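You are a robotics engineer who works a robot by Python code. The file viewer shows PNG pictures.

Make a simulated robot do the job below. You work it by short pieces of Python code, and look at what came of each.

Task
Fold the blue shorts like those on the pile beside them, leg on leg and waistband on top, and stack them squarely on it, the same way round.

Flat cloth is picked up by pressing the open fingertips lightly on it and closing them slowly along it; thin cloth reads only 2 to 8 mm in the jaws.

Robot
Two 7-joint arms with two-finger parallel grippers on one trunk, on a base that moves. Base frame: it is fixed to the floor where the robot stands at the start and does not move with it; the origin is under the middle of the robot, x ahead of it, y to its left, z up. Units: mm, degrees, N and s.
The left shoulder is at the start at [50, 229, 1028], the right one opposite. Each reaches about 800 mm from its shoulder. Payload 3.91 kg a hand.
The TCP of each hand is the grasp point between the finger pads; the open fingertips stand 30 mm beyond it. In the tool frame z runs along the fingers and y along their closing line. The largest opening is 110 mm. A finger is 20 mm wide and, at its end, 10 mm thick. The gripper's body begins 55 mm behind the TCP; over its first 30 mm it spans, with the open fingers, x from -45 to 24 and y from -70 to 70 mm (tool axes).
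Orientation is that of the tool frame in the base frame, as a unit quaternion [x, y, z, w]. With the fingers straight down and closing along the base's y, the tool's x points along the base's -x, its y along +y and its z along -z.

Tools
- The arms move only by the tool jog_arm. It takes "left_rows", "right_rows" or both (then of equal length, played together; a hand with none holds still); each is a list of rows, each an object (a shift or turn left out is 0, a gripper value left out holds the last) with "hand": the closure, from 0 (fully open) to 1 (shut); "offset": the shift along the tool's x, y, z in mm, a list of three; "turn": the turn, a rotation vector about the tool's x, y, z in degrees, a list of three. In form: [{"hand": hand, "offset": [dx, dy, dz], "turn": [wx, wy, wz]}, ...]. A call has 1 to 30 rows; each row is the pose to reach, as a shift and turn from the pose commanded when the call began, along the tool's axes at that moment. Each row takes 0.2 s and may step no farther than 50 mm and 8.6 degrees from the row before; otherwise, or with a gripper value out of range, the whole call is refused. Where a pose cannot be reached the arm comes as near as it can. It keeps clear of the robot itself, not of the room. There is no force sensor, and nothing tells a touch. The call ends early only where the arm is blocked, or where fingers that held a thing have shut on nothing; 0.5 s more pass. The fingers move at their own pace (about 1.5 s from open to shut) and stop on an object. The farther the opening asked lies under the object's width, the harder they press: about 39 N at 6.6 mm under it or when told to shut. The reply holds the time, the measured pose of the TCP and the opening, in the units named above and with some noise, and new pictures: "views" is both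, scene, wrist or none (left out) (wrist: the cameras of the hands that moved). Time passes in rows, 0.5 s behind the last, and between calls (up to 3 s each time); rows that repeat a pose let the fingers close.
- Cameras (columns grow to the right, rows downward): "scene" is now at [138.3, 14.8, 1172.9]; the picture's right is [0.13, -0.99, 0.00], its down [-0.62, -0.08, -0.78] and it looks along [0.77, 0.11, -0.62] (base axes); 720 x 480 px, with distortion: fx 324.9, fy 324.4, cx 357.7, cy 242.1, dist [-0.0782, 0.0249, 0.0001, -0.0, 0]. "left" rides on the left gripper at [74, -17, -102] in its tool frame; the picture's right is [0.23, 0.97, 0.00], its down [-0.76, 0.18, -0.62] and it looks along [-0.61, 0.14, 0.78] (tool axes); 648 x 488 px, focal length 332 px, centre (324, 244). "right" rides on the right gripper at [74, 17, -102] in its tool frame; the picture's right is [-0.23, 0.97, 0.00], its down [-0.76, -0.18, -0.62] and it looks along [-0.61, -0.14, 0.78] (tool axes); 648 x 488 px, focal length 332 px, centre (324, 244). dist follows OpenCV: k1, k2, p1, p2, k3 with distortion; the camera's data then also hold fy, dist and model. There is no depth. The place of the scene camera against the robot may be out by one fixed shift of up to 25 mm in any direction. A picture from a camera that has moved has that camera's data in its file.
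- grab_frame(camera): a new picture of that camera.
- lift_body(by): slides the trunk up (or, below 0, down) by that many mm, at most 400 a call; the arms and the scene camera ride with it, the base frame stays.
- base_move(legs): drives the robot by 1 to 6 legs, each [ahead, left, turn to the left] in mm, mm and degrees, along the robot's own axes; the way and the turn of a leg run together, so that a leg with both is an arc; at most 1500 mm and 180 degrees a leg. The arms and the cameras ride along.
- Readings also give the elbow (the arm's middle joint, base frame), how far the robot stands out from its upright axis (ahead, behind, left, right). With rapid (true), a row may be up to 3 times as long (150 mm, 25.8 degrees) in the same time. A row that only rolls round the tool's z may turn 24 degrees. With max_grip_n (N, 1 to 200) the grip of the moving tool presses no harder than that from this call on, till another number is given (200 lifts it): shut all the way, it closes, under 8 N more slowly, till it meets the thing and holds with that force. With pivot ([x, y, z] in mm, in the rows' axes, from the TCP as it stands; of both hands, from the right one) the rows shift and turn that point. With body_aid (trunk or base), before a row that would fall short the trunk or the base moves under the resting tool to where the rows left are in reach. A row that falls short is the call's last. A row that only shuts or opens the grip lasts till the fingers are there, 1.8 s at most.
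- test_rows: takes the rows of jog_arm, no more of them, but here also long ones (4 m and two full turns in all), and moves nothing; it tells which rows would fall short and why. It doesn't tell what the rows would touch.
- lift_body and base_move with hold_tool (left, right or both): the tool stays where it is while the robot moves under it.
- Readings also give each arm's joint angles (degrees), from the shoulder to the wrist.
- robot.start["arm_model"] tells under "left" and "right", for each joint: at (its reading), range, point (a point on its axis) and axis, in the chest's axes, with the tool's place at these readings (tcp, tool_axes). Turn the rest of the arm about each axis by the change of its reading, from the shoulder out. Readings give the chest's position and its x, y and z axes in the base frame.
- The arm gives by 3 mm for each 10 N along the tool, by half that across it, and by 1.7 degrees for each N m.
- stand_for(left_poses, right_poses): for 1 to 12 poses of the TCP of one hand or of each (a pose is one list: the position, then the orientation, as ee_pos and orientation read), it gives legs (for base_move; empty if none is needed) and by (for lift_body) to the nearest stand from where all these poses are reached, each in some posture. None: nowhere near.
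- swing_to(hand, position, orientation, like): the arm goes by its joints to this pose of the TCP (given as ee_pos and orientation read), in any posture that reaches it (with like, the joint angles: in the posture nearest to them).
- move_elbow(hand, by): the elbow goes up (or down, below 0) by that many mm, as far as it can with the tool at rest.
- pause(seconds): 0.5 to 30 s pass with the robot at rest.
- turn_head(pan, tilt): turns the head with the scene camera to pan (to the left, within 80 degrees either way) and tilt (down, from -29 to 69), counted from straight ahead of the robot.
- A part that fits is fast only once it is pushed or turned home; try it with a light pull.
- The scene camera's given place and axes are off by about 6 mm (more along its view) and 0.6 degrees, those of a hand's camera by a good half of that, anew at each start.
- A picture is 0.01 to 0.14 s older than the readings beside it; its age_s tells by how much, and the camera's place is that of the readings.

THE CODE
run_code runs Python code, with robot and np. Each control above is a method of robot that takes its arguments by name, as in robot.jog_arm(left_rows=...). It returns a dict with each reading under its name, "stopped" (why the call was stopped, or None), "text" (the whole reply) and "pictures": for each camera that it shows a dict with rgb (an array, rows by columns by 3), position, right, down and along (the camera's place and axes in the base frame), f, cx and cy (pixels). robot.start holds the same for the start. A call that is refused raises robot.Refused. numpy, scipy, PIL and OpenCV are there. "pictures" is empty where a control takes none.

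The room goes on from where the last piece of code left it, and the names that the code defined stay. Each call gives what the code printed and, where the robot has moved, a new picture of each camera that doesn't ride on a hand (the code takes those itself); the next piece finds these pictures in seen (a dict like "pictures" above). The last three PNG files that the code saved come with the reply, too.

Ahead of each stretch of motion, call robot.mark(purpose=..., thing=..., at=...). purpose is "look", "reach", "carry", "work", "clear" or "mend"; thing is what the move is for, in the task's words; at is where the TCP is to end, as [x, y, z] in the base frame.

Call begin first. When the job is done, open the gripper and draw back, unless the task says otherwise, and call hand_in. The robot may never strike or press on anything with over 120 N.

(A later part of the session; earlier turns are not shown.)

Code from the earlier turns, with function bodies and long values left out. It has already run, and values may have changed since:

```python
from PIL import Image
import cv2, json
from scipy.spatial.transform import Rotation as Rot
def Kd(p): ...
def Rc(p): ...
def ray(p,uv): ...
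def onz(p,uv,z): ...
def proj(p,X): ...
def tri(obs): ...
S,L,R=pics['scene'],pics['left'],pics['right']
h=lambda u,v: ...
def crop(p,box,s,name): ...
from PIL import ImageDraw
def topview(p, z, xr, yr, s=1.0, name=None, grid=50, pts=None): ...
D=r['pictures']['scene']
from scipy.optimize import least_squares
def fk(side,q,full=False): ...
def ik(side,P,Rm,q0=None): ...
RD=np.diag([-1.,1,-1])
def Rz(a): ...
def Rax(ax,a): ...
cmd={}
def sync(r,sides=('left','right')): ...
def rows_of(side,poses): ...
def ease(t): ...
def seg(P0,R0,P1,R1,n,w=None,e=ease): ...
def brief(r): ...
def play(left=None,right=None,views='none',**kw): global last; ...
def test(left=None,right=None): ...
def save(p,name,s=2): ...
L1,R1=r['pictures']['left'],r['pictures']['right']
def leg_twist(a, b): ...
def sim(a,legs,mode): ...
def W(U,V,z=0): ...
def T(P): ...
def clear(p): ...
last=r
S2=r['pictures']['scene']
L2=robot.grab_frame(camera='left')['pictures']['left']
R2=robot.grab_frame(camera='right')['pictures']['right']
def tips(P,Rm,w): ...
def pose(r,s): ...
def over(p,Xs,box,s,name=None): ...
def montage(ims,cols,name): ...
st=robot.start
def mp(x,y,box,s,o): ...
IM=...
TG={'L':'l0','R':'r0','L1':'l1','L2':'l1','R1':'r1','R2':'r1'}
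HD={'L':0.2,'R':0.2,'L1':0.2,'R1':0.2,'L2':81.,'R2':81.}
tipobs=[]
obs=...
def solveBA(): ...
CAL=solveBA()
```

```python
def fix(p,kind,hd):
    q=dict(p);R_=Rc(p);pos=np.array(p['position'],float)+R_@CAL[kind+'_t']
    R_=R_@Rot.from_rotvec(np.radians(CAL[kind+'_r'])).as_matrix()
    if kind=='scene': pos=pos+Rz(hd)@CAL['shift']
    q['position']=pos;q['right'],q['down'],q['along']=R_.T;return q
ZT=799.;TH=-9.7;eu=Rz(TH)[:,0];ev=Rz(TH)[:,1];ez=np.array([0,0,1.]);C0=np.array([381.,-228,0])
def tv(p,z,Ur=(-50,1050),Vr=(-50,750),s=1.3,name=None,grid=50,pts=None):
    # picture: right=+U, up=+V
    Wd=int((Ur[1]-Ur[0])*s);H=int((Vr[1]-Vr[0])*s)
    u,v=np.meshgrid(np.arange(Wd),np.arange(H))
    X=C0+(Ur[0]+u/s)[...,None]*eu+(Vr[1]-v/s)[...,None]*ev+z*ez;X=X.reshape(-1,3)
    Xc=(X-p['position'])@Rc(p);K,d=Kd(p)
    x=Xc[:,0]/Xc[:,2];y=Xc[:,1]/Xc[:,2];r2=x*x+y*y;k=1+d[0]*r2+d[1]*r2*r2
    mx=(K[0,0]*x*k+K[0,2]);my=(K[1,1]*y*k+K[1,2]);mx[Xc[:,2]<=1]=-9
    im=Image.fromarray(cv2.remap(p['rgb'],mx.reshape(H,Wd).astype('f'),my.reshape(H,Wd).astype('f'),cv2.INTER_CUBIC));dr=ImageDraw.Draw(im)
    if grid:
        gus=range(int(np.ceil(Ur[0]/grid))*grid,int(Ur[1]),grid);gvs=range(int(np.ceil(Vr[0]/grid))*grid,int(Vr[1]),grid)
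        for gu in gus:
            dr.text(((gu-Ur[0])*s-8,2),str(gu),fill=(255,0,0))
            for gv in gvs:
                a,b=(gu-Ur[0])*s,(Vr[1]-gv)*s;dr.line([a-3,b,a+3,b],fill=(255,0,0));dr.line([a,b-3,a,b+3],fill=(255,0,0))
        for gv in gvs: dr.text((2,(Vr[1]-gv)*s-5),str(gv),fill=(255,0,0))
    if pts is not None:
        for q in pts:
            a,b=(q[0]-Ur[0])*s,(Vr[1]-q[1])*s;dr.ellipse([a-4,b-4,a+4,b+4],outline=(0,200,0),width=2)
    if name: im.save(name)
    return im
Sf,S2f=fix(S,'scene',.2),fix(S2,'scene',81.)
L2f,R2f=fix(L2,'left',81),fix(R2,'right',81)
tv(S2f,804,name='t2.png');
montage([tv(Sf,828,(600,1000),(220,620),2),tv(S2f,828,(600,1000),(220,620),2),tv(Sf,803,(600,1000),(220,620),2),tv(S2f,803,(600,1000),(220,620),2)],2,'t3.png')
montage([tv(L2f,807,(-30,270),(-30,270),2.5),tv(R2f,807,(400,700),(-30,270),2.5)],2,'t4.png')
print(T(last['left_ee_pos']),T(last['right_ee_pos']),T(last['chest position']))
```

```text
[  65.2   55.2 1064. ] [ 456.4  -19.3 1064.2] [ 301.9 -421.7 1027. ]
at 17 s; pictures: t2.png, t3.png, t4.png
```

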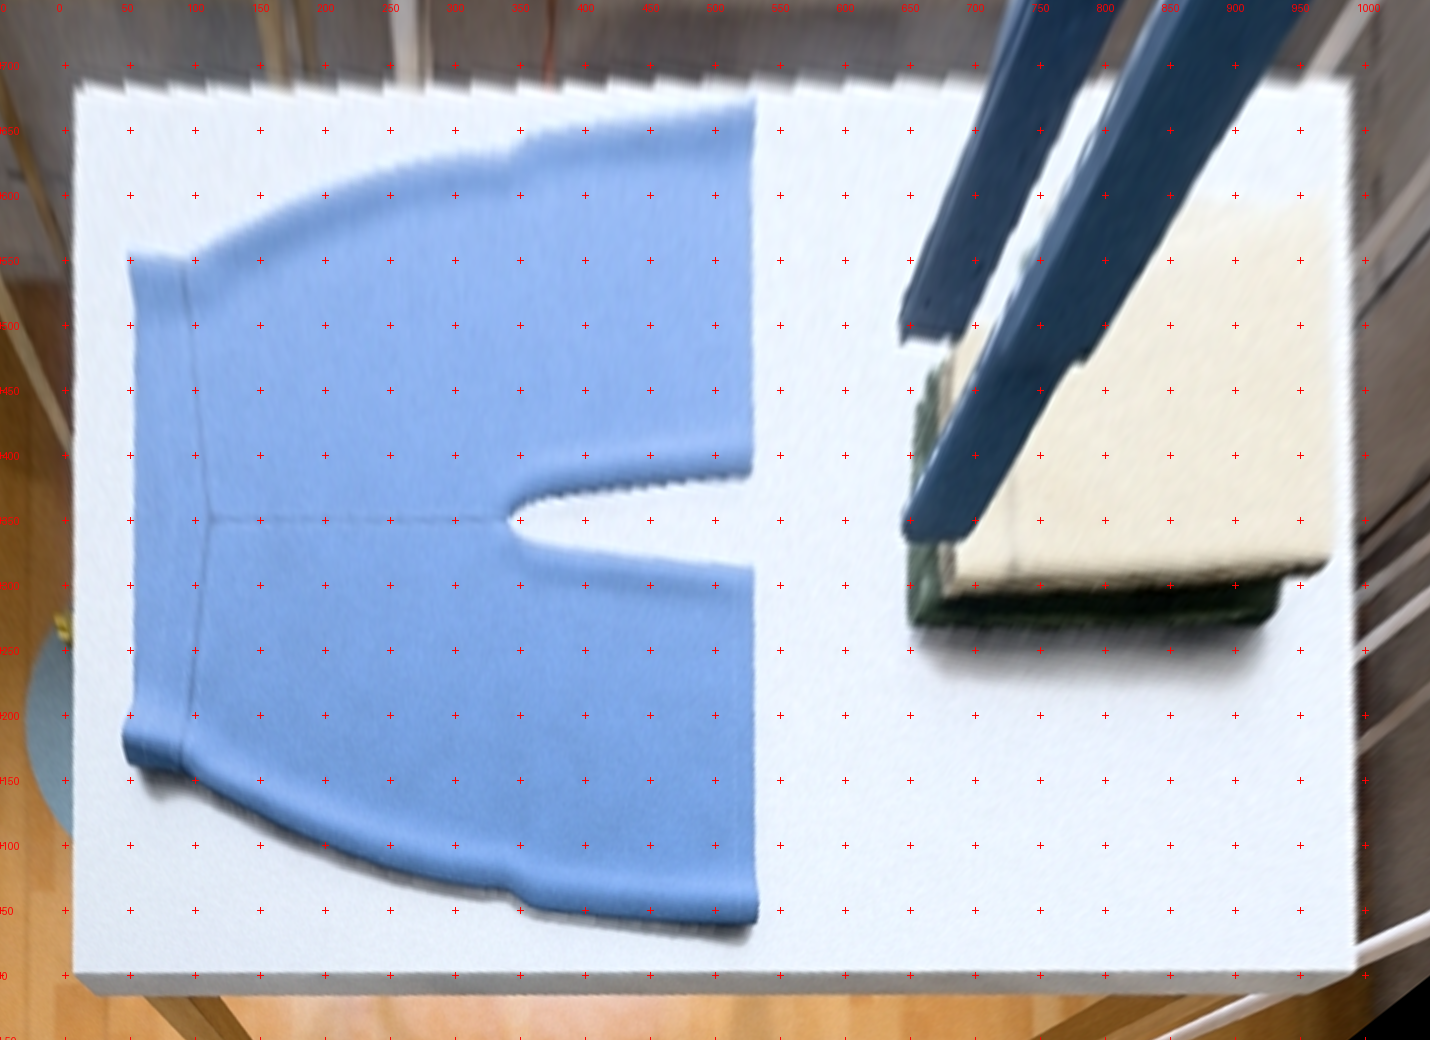

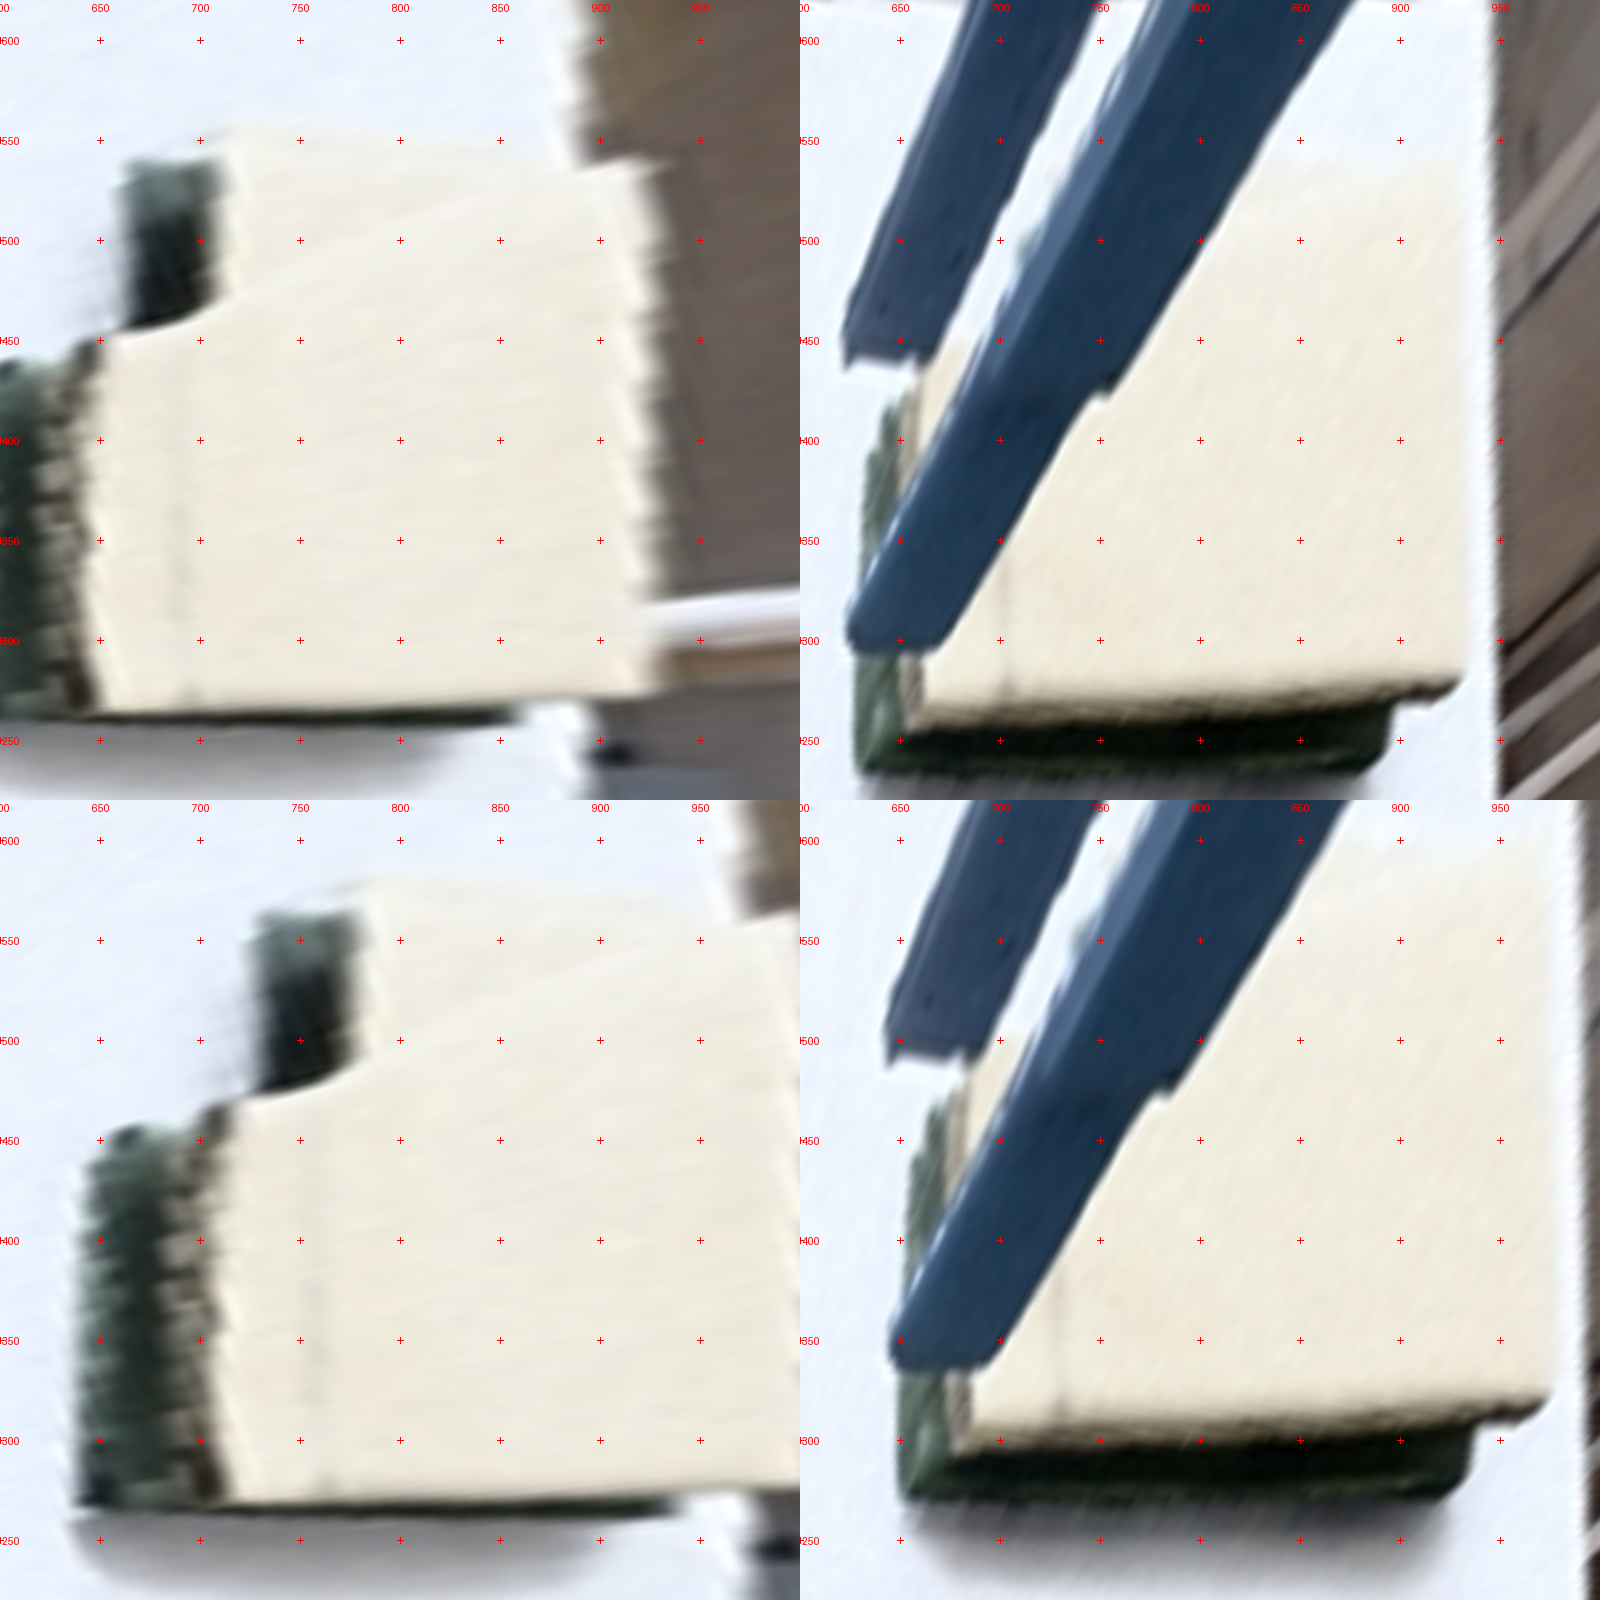

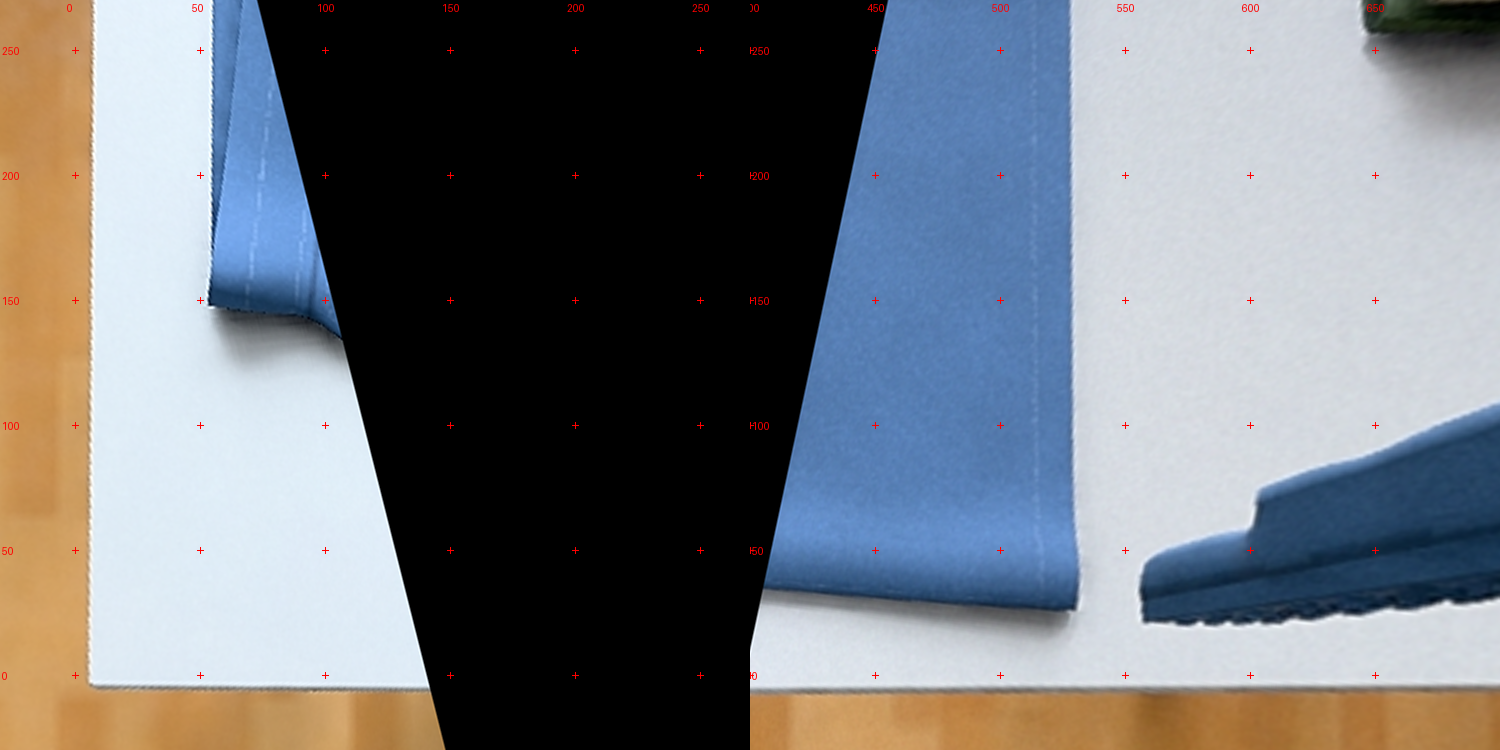

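```python
RL=Rz(TH+180)@RD;RR=Rz(TH)@RD
def tipW(U,V,hh,Rm): return W(U,V,ZT+hh)-30*Rm[:,2]
def tipT(r,s):
    P,Rm,w=pose(r,s);t=T(P+30*Rm[:,2]);t[2]-=ZT;return t
gl=tipW(78,168,28,RL);gr=tipW(505,50,28,RR)
robot.mark(purpose="reach",thing="the blue shorts' near waist and hem corners",at=[float(x) for x in tipW(505,50,0,RR)])
lp=seg(*cmd['left'],gl,RL,11);rp=seg(*cmd['right'],gr,RR,11)
t=test(lp,rp)
r=play(lp,rp,views='wrist')
def fx(r,c): return fix(r['pictures'][c],c,r['robot x, y, heading'][2])
L3,R3=fx(r,'left'),fx(r,'right');save(L3,'l3.png');save(R3,'r3.png')
montage([tv(L3,807,(-30,170),(70,270),3.5,pts=[(78,143),(78,193)]),tv(R3,807,(430,630),(-30,170),3.5,pts=[(505,25),(505,75)])],2,'t4.png')
print(tipT(r,'left'),tipT(r,'right'))
```

```text
every row is in reach
t 19.6 stopped None base [607.5, -693.3, 81.0] chest [607.5, -694.3, 1026.5] out [650.0, 300.0, 420.0, 490.0]
  left [486.2, -74.9, 857.4] [0.996, -0.084, -0.001, -0.002] w 50.4 q [108.8, 24.6, -124.1, 62.3, -62.3, 76.3, -61.5] elb [319.0, -318.1, 1109.0]
  right [887.5, -264.0, 857.0] [0.083, 0.997, -0.001, 0.0] w 50.6 q [118.8, 40.6, -125.2, 100.7, -70.7, 71.8, -39.2] elb [1063.2, -492.0, 1134.8]
[ 77.8 168.8  28.4] [505.3  49.8  28. ]
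at 20 s; pictures: scene, l3.png, r3.png, t4.png
```

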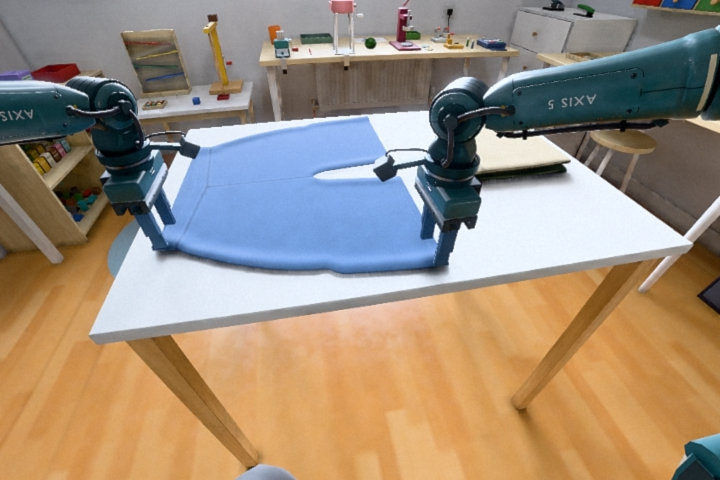

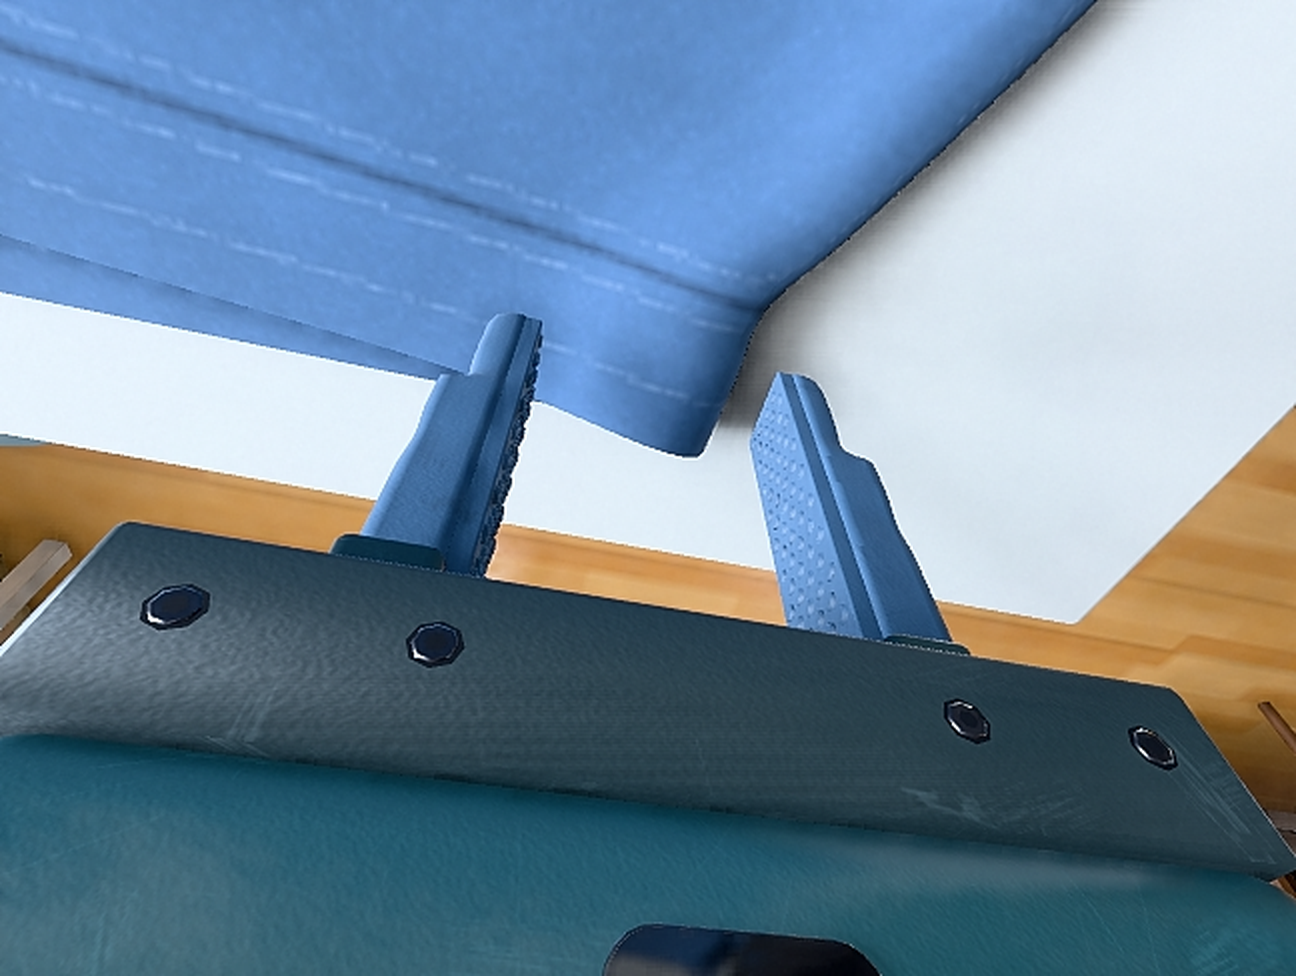

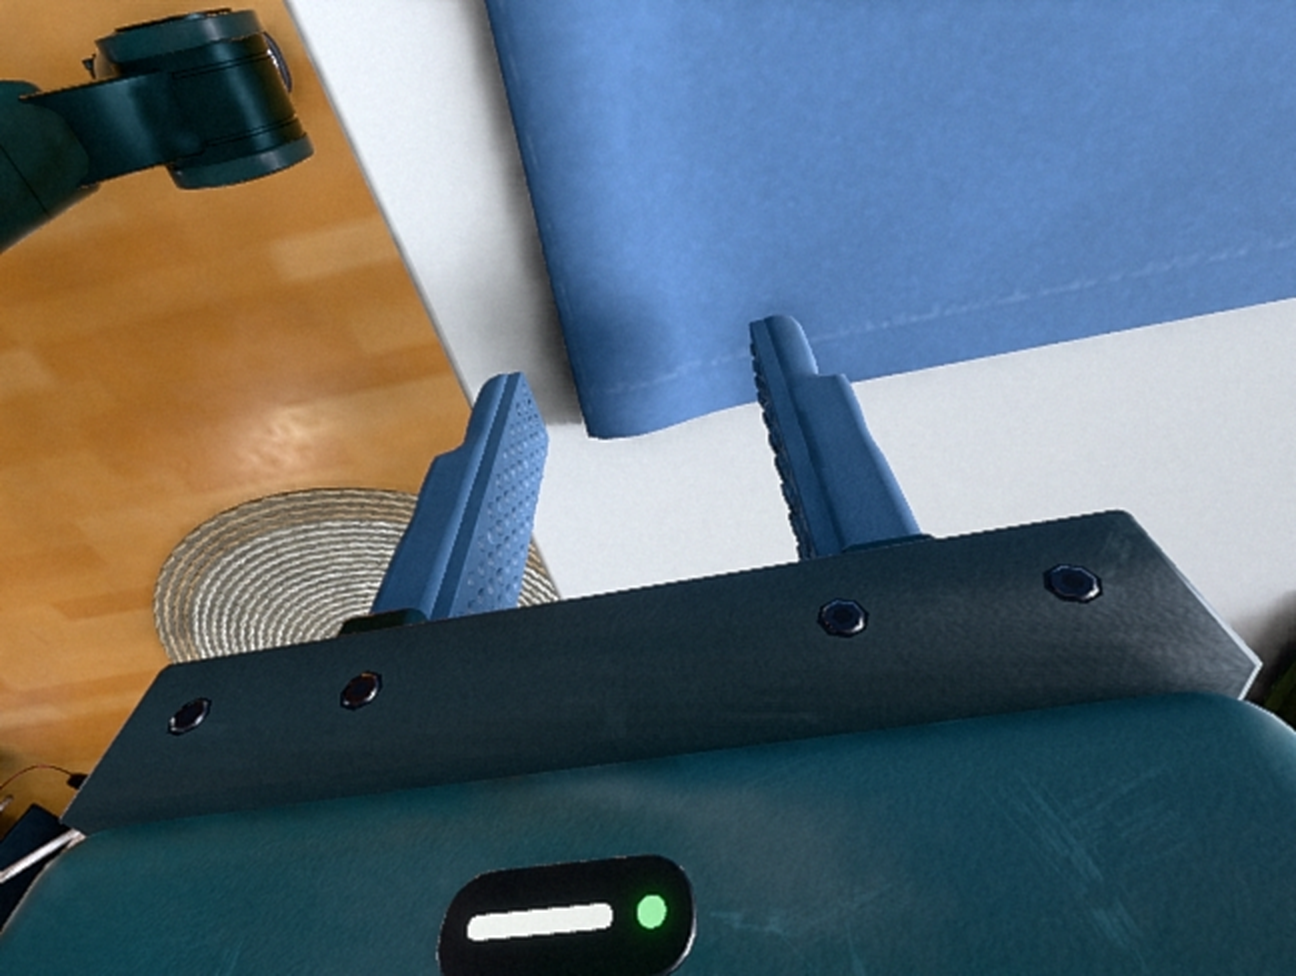

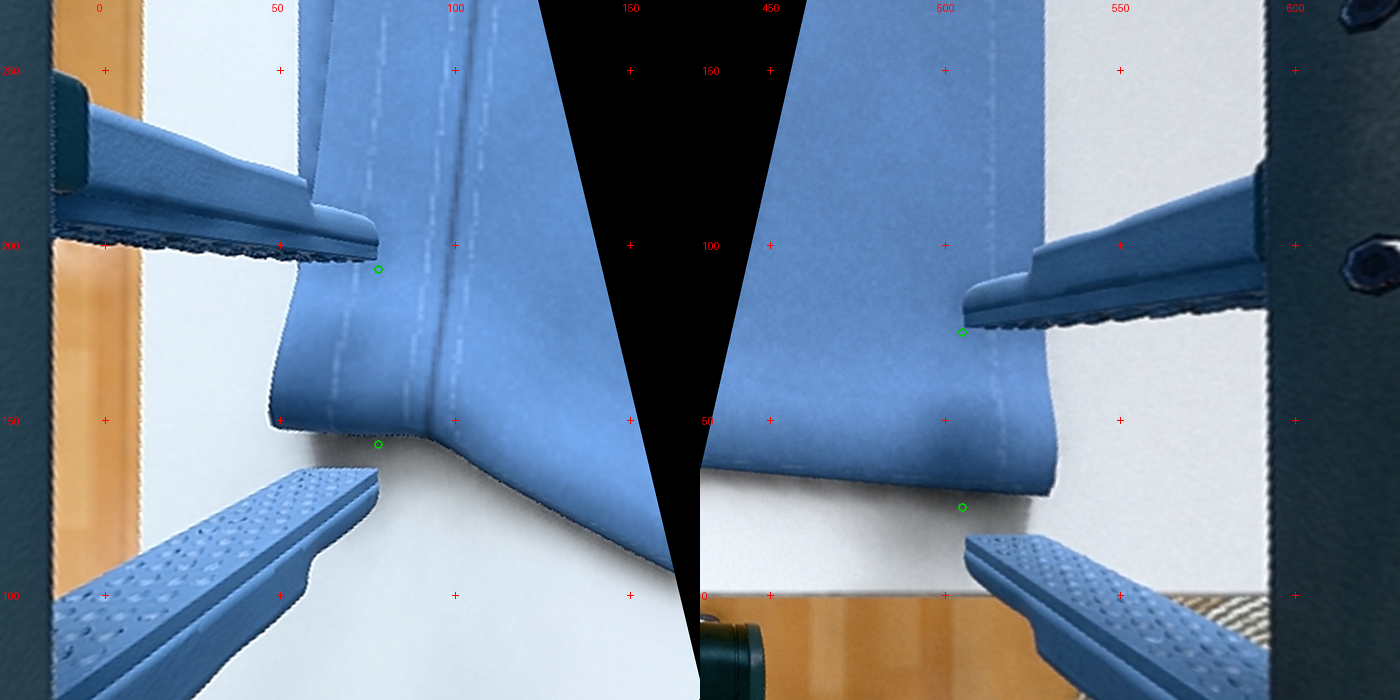

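```python
X,e=tri([(L2f,h(727,294)),(L3,h(1078,626))]);print(T(X),e)
X,e=tri([(R2f,h(755,276)),(R3,h(590,436))]);print(T(X),e)
lp=seg(*cmd['left'],tipW(78,167,-1,RL),RL,5);rp=seg(*cmd['right'],tipW(505,50,-1,RR),RR,5)
r=play(lp,rp,views='wrist')
L4,R4=fx(r,'left'),fx(r,'right')
print(tipT(r,'left'),tipT(r,'right'))
def pair(a,b,name,box=(150,60,500,330),s=2.2):
    ims=[Image.fromarray(p['rgb']).crop(box) for p in (a,b)];montage([i.resize((int(i.width*s),int(i.height*s)),Image.LANCZOS) for i in ims],2,name)
pair(L4,R4,'p.png')
```

```text
[  3.9  -5.4 802.2] [0.1, 0.1]
[531.4  28.  803.8] [0.0, 0.0]
t 21.2 stopped None base [607.5, -693.3, 80.9] chest [607.5, -696.5, 1026.3] out [650.0, 300.0, 420.0, 500.0]
  left [486.1, -76.3, 836.0] [0.996, -0.084, 0.001, -0.01] w 50.1 q [105.8, 25.7, -122.1, 63.5, -65.8, 74.1, -60.2] elb [315.0, -314.9, 1094.0]
  right [887.5, -263.9, 834.7] [0.085, 0.996, 0.008, 0.0] w 50.1 q [114.1, 41.6, -123.0, 101.1, -75.4, 70.6, -37.2] elb [1067.9, -487.0, 1115.9]
[ 78.  167.8   7. ] [505.3  50.4   5.7]
at 21 s; pictures: scene, p.png
```

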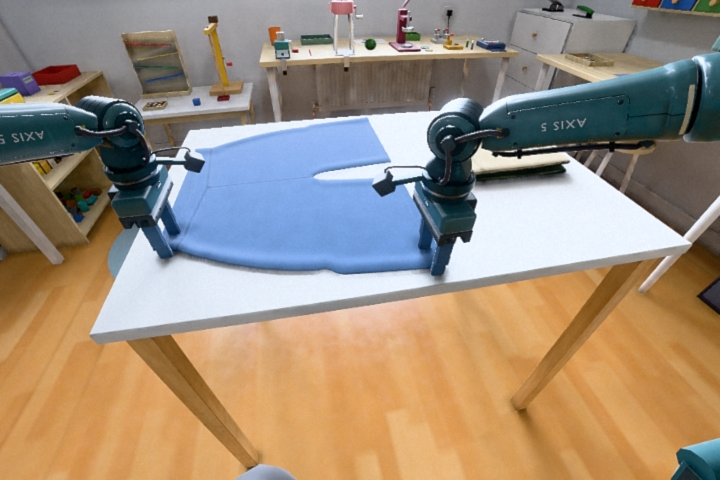

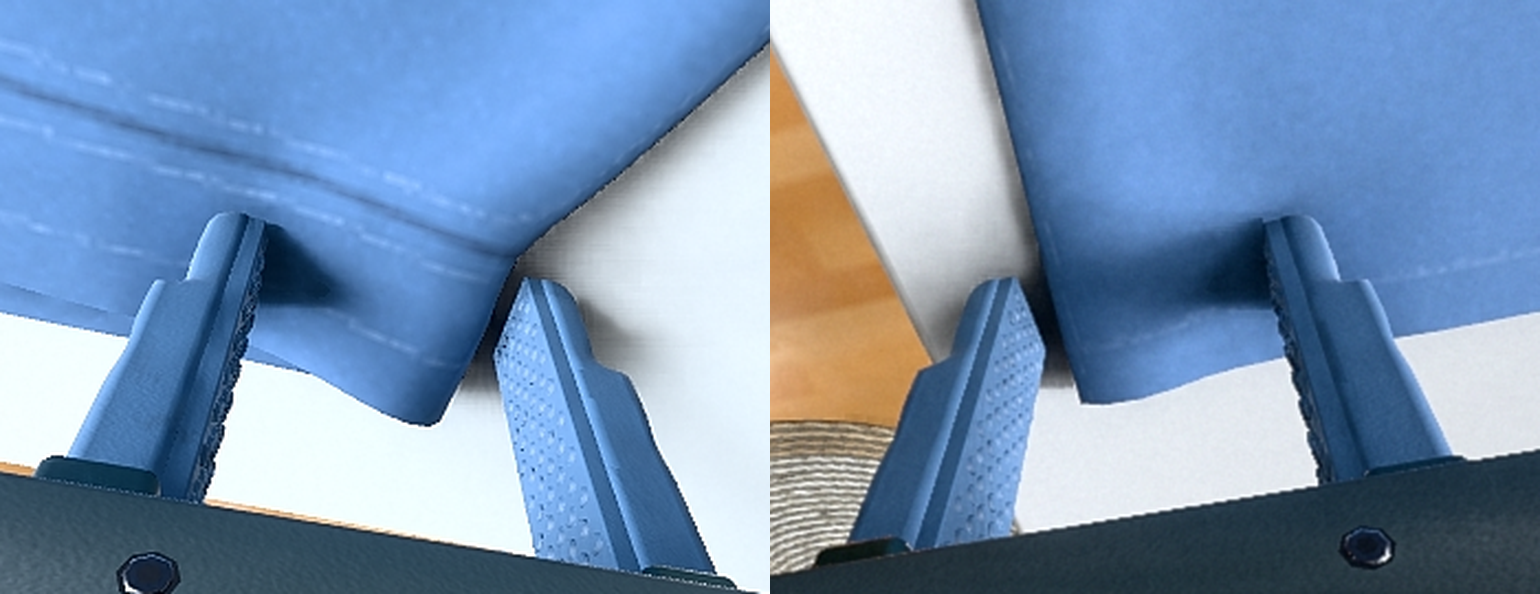

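```python
robot.mark(purpose="work",thing="pinch the blue shorts' near edge",at=[float(x) for x in tipW(505,50,3,RR)])
ws=[50,44,38,32,26,20,14,0,0]
lp=[(tipW(78,167,3.5,RL),RL,w) for w in ws];rp=[(tipW(505,50,2.5,RR),RR,w) for w in ws]
r=play(lp,rp,views='wrist')
L5,R5=fx(r,'left'),fx(r,'right')
print(tipT(r,'left'),tipT(r,'right'))
pair(L5,R5,'p.png')
```

```text
t 33.9 stopped None base [607.5, -693.3, 81.0] chest [607.5, -695.2, 1026.0] out [650.0, 300.0, 420.0, 500.0]
  left [486.4, -75.9, 838.2] [0.996, -0.084, 0.0, -0.005] w 4.6 q [105.9, 25.5, -121.9, 63.0, -65.6, 75.1, -60.3] elb [316.2, -315.0, 1095.1]
  right [886.4, -262.3, 835.7] [0.083, 0.997, 0.006, -0.002] w 4.6 q [114.1, 41.6, -122.6, 101.0, -75.1, 70.8, -37.6] elb [1068.1, -487.0, 1114.8]
[ 78.2 168.    9.2] [503.8  51.7   6.7]
at 34 s; pictures: scene, p.png
```

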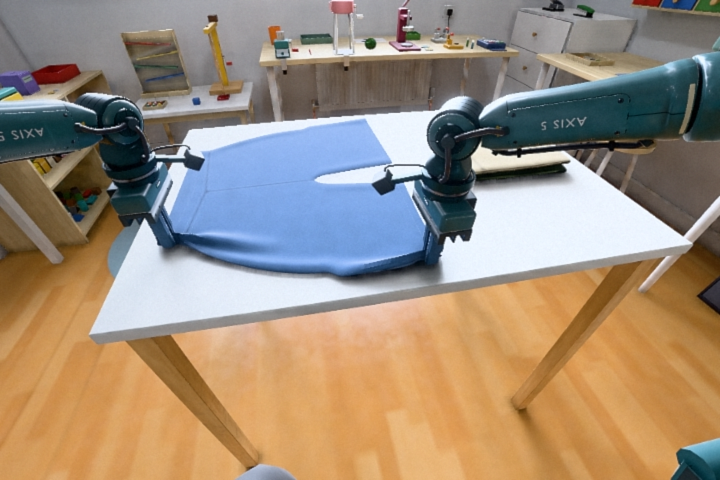

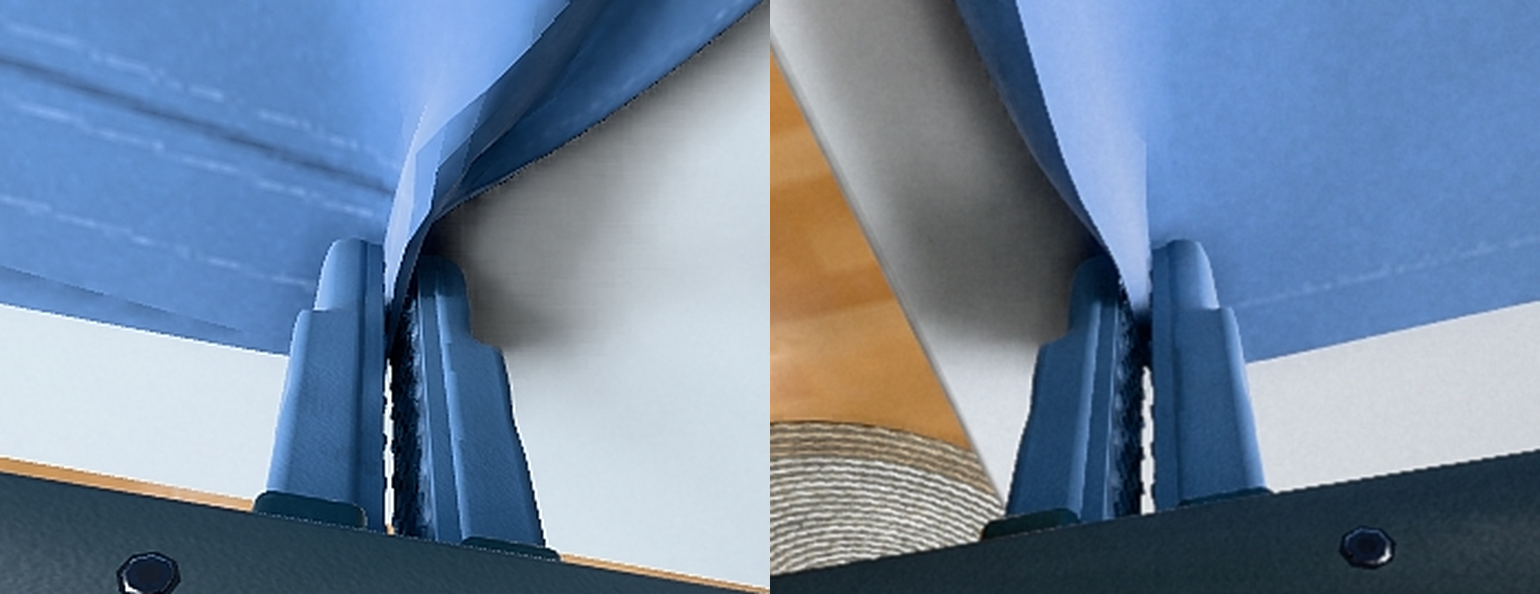

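```python
from scipy.interpolate import CubicSpline, PchipInterpolator
def scene(): return fix(robot.grab_frame(camera='scene')['pictures']['scene'],'scene',last['robot x, y, heading'][2])
S5=scene();tv(S5,805,(-50,750),(-50,750),1.3,name='t2.png')
def spline(pts,n,knots=None,e=ease):
    pts=np.array(pts,float)
    if knots is None:
        d=np.r_[0,np.cumsum(np.linalg.norm(np.diff(pts,axis=0),axis=1))];knots=d/d[-1]
    cs=PchipInterpolator(knots,pts);return cs(np.array([e(i/n) for i in range(1,n+1)]))
def trap(t,a=0.2):
    v=1/(1-a)
    return v*t*t/(2*a) if t<a else (1-v*(1-t)**2/(2*a) if t>1-a else v*(t-a/2))
kn=[0,.09,.27,.43,.55,.75,1]
hp=[(505,50,2.5),(505,35,45),(505,-50,105),(505,-115,150),(504,-100,195),(503,-10,252),(503,115,268)]
wp=[(78,167,3.5),(78,148,30),(78,58,58),(78,-14,88),(79,-16,112),(80,45,140),(80,118,148)]
lp=[(tipW(*p,RL),RL,0) for p in spline(wp,30,kn,lambda t:trap(t,.12))];rp=[(tipW(*p,RR),RR,0) for p in spline(hp,30,kn,lambda t:trap(t,.12))]
print([round(float(np.linalg.norm(a[0]-b[0]))) for a,b in zip(lp,rp)])
t=test(lp,rp)
```

```text
[443, 442, 442, 442, 442, 442, 442, 443, 443, 443, 443, 443, 443, 443, 442, 441, 441, 441, 441, 441, 441, 441, 441, 440, 440, 440, 440, 440, 440, 440]
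every row is in reach
at 34 s; pictures: scene, t2.png
```

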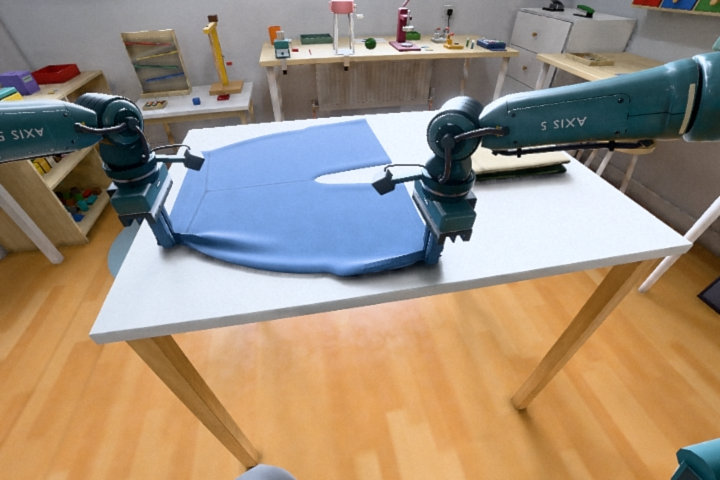

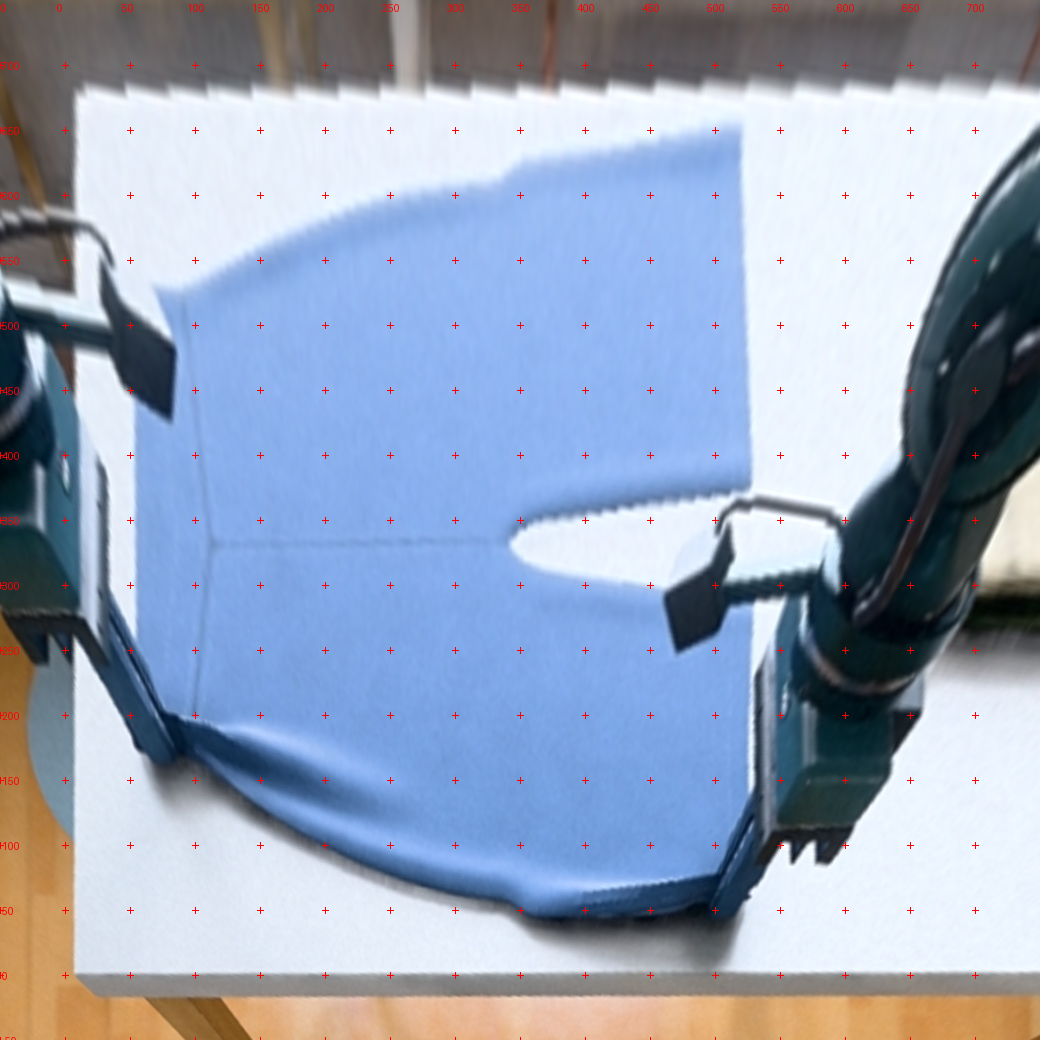

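```python
robot.mark(purpose="work",thing="fold the blue shorts leg on leg",at=[float(x) for x in rp[-1][0]])
r=play(lp,rp,views='both')
L6,R6,S6=fx(r,'left'),fx(r,'right'),fx(r,'scene')
print(tipT(r,'left'),tipT(r,'right'))
save(S6,'s.png');pair(L6,R6,'p.png',(0,0,648,400),1.25)
```

```text
t 40.5 stopped None base [607.5, -693.3, 80.9] chest [607.6, -694.3, 1026.8] out [600.0, 300.0, 450.0, 420.0]
  left [480.1, -125.2, 977.6] [0.996, -0.086, 0.002, 0.002] w 4.6 q [121.8, 31.2, -117.7, 73.4, -61.3, 89.0, -55.6] elb [282.9, -352.1, 1163.9]
  right [896.4, -199.4, 1097.1] [0.084, 0.996, -0.001, 0.0] w 4.6 q [128.2, 25.3, -110.6, 59.2, -59.1, 105.1, -57.5] elb [992.1, -469.8, 1198.9]
[ 80.5 117.9 148.6] [503.2 115.  268.1]
at 41 s; pictures: scene, s.png, p.png
```

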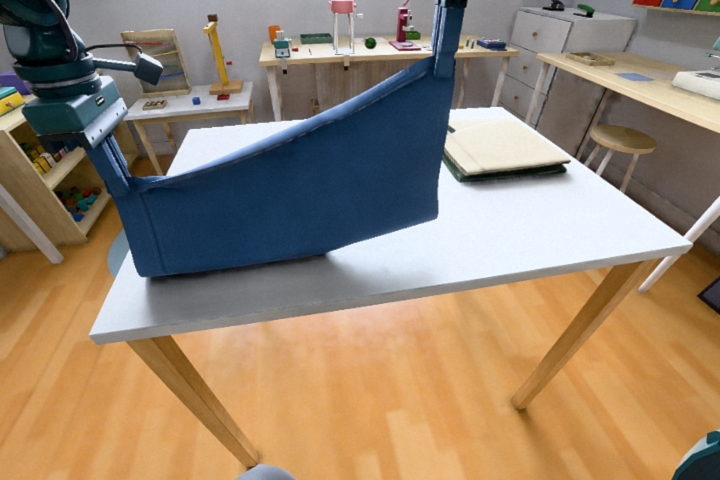

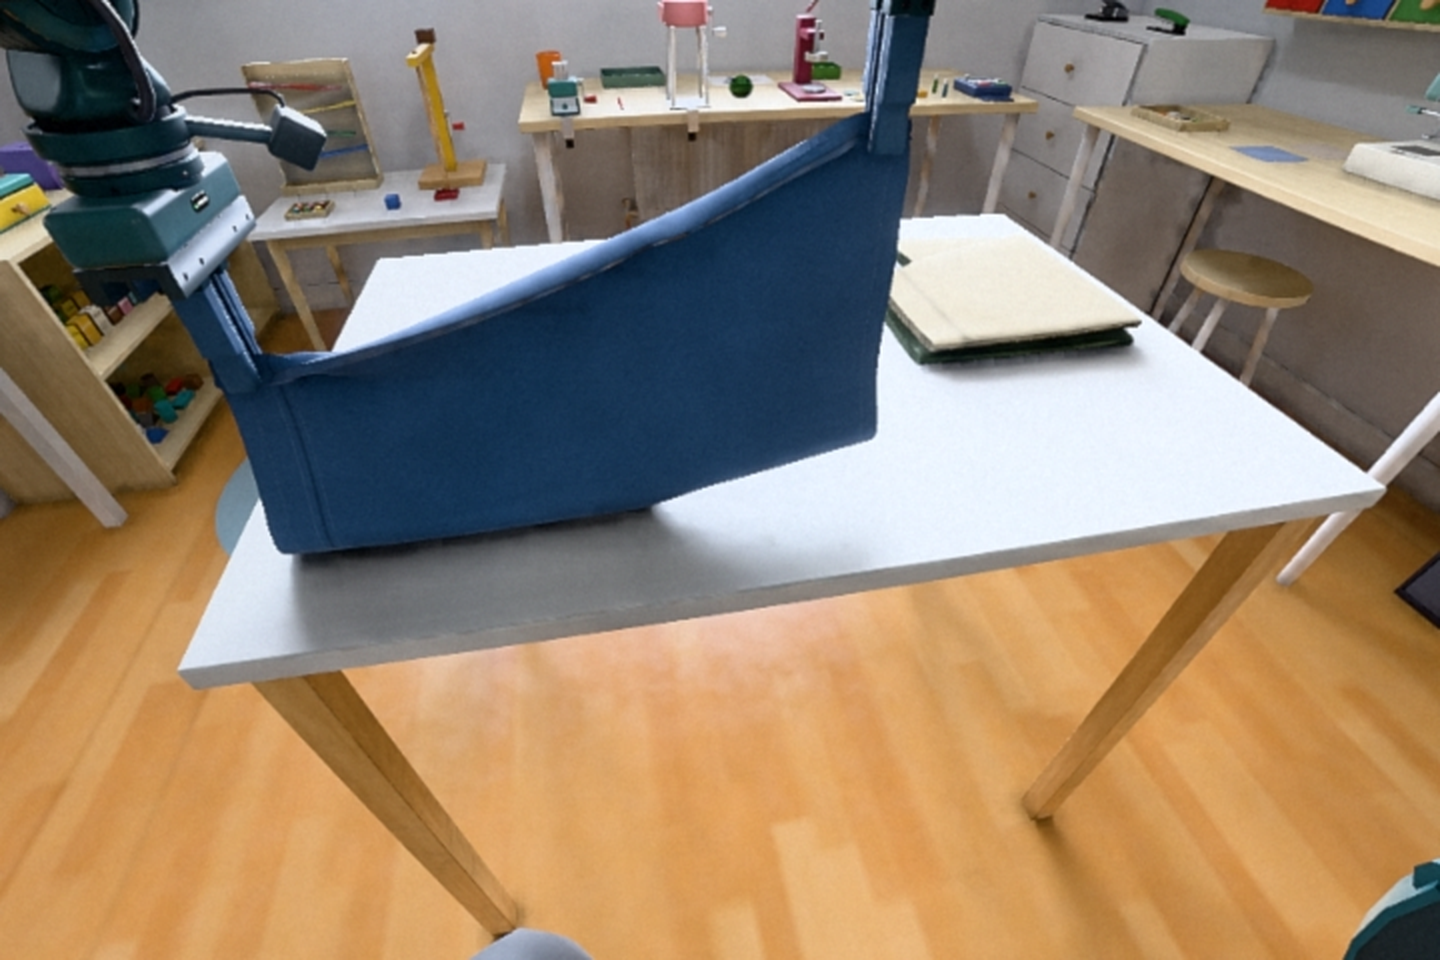

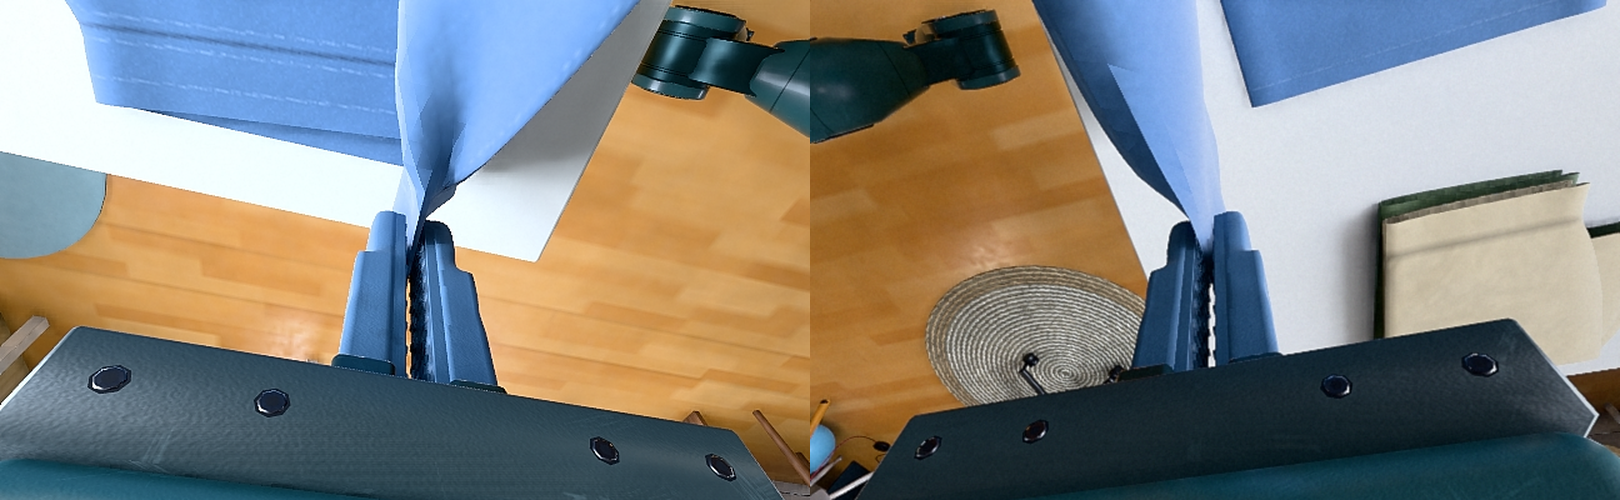

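```python
montage([tv(L6,807,(-50,300),(0,650),1.6),tv(R6,807,(400,1000),(0,650),1.6)],2,'t4.png')
montage([tv(R6,830,(600,1000),(220,620),2),tv(S6,830,(600,1000),(220,620),2)],2,'t3.png')
save(R6,'r.png')
```

```text
at 41 s; pictures: t4.png, t3.png, r.png
```

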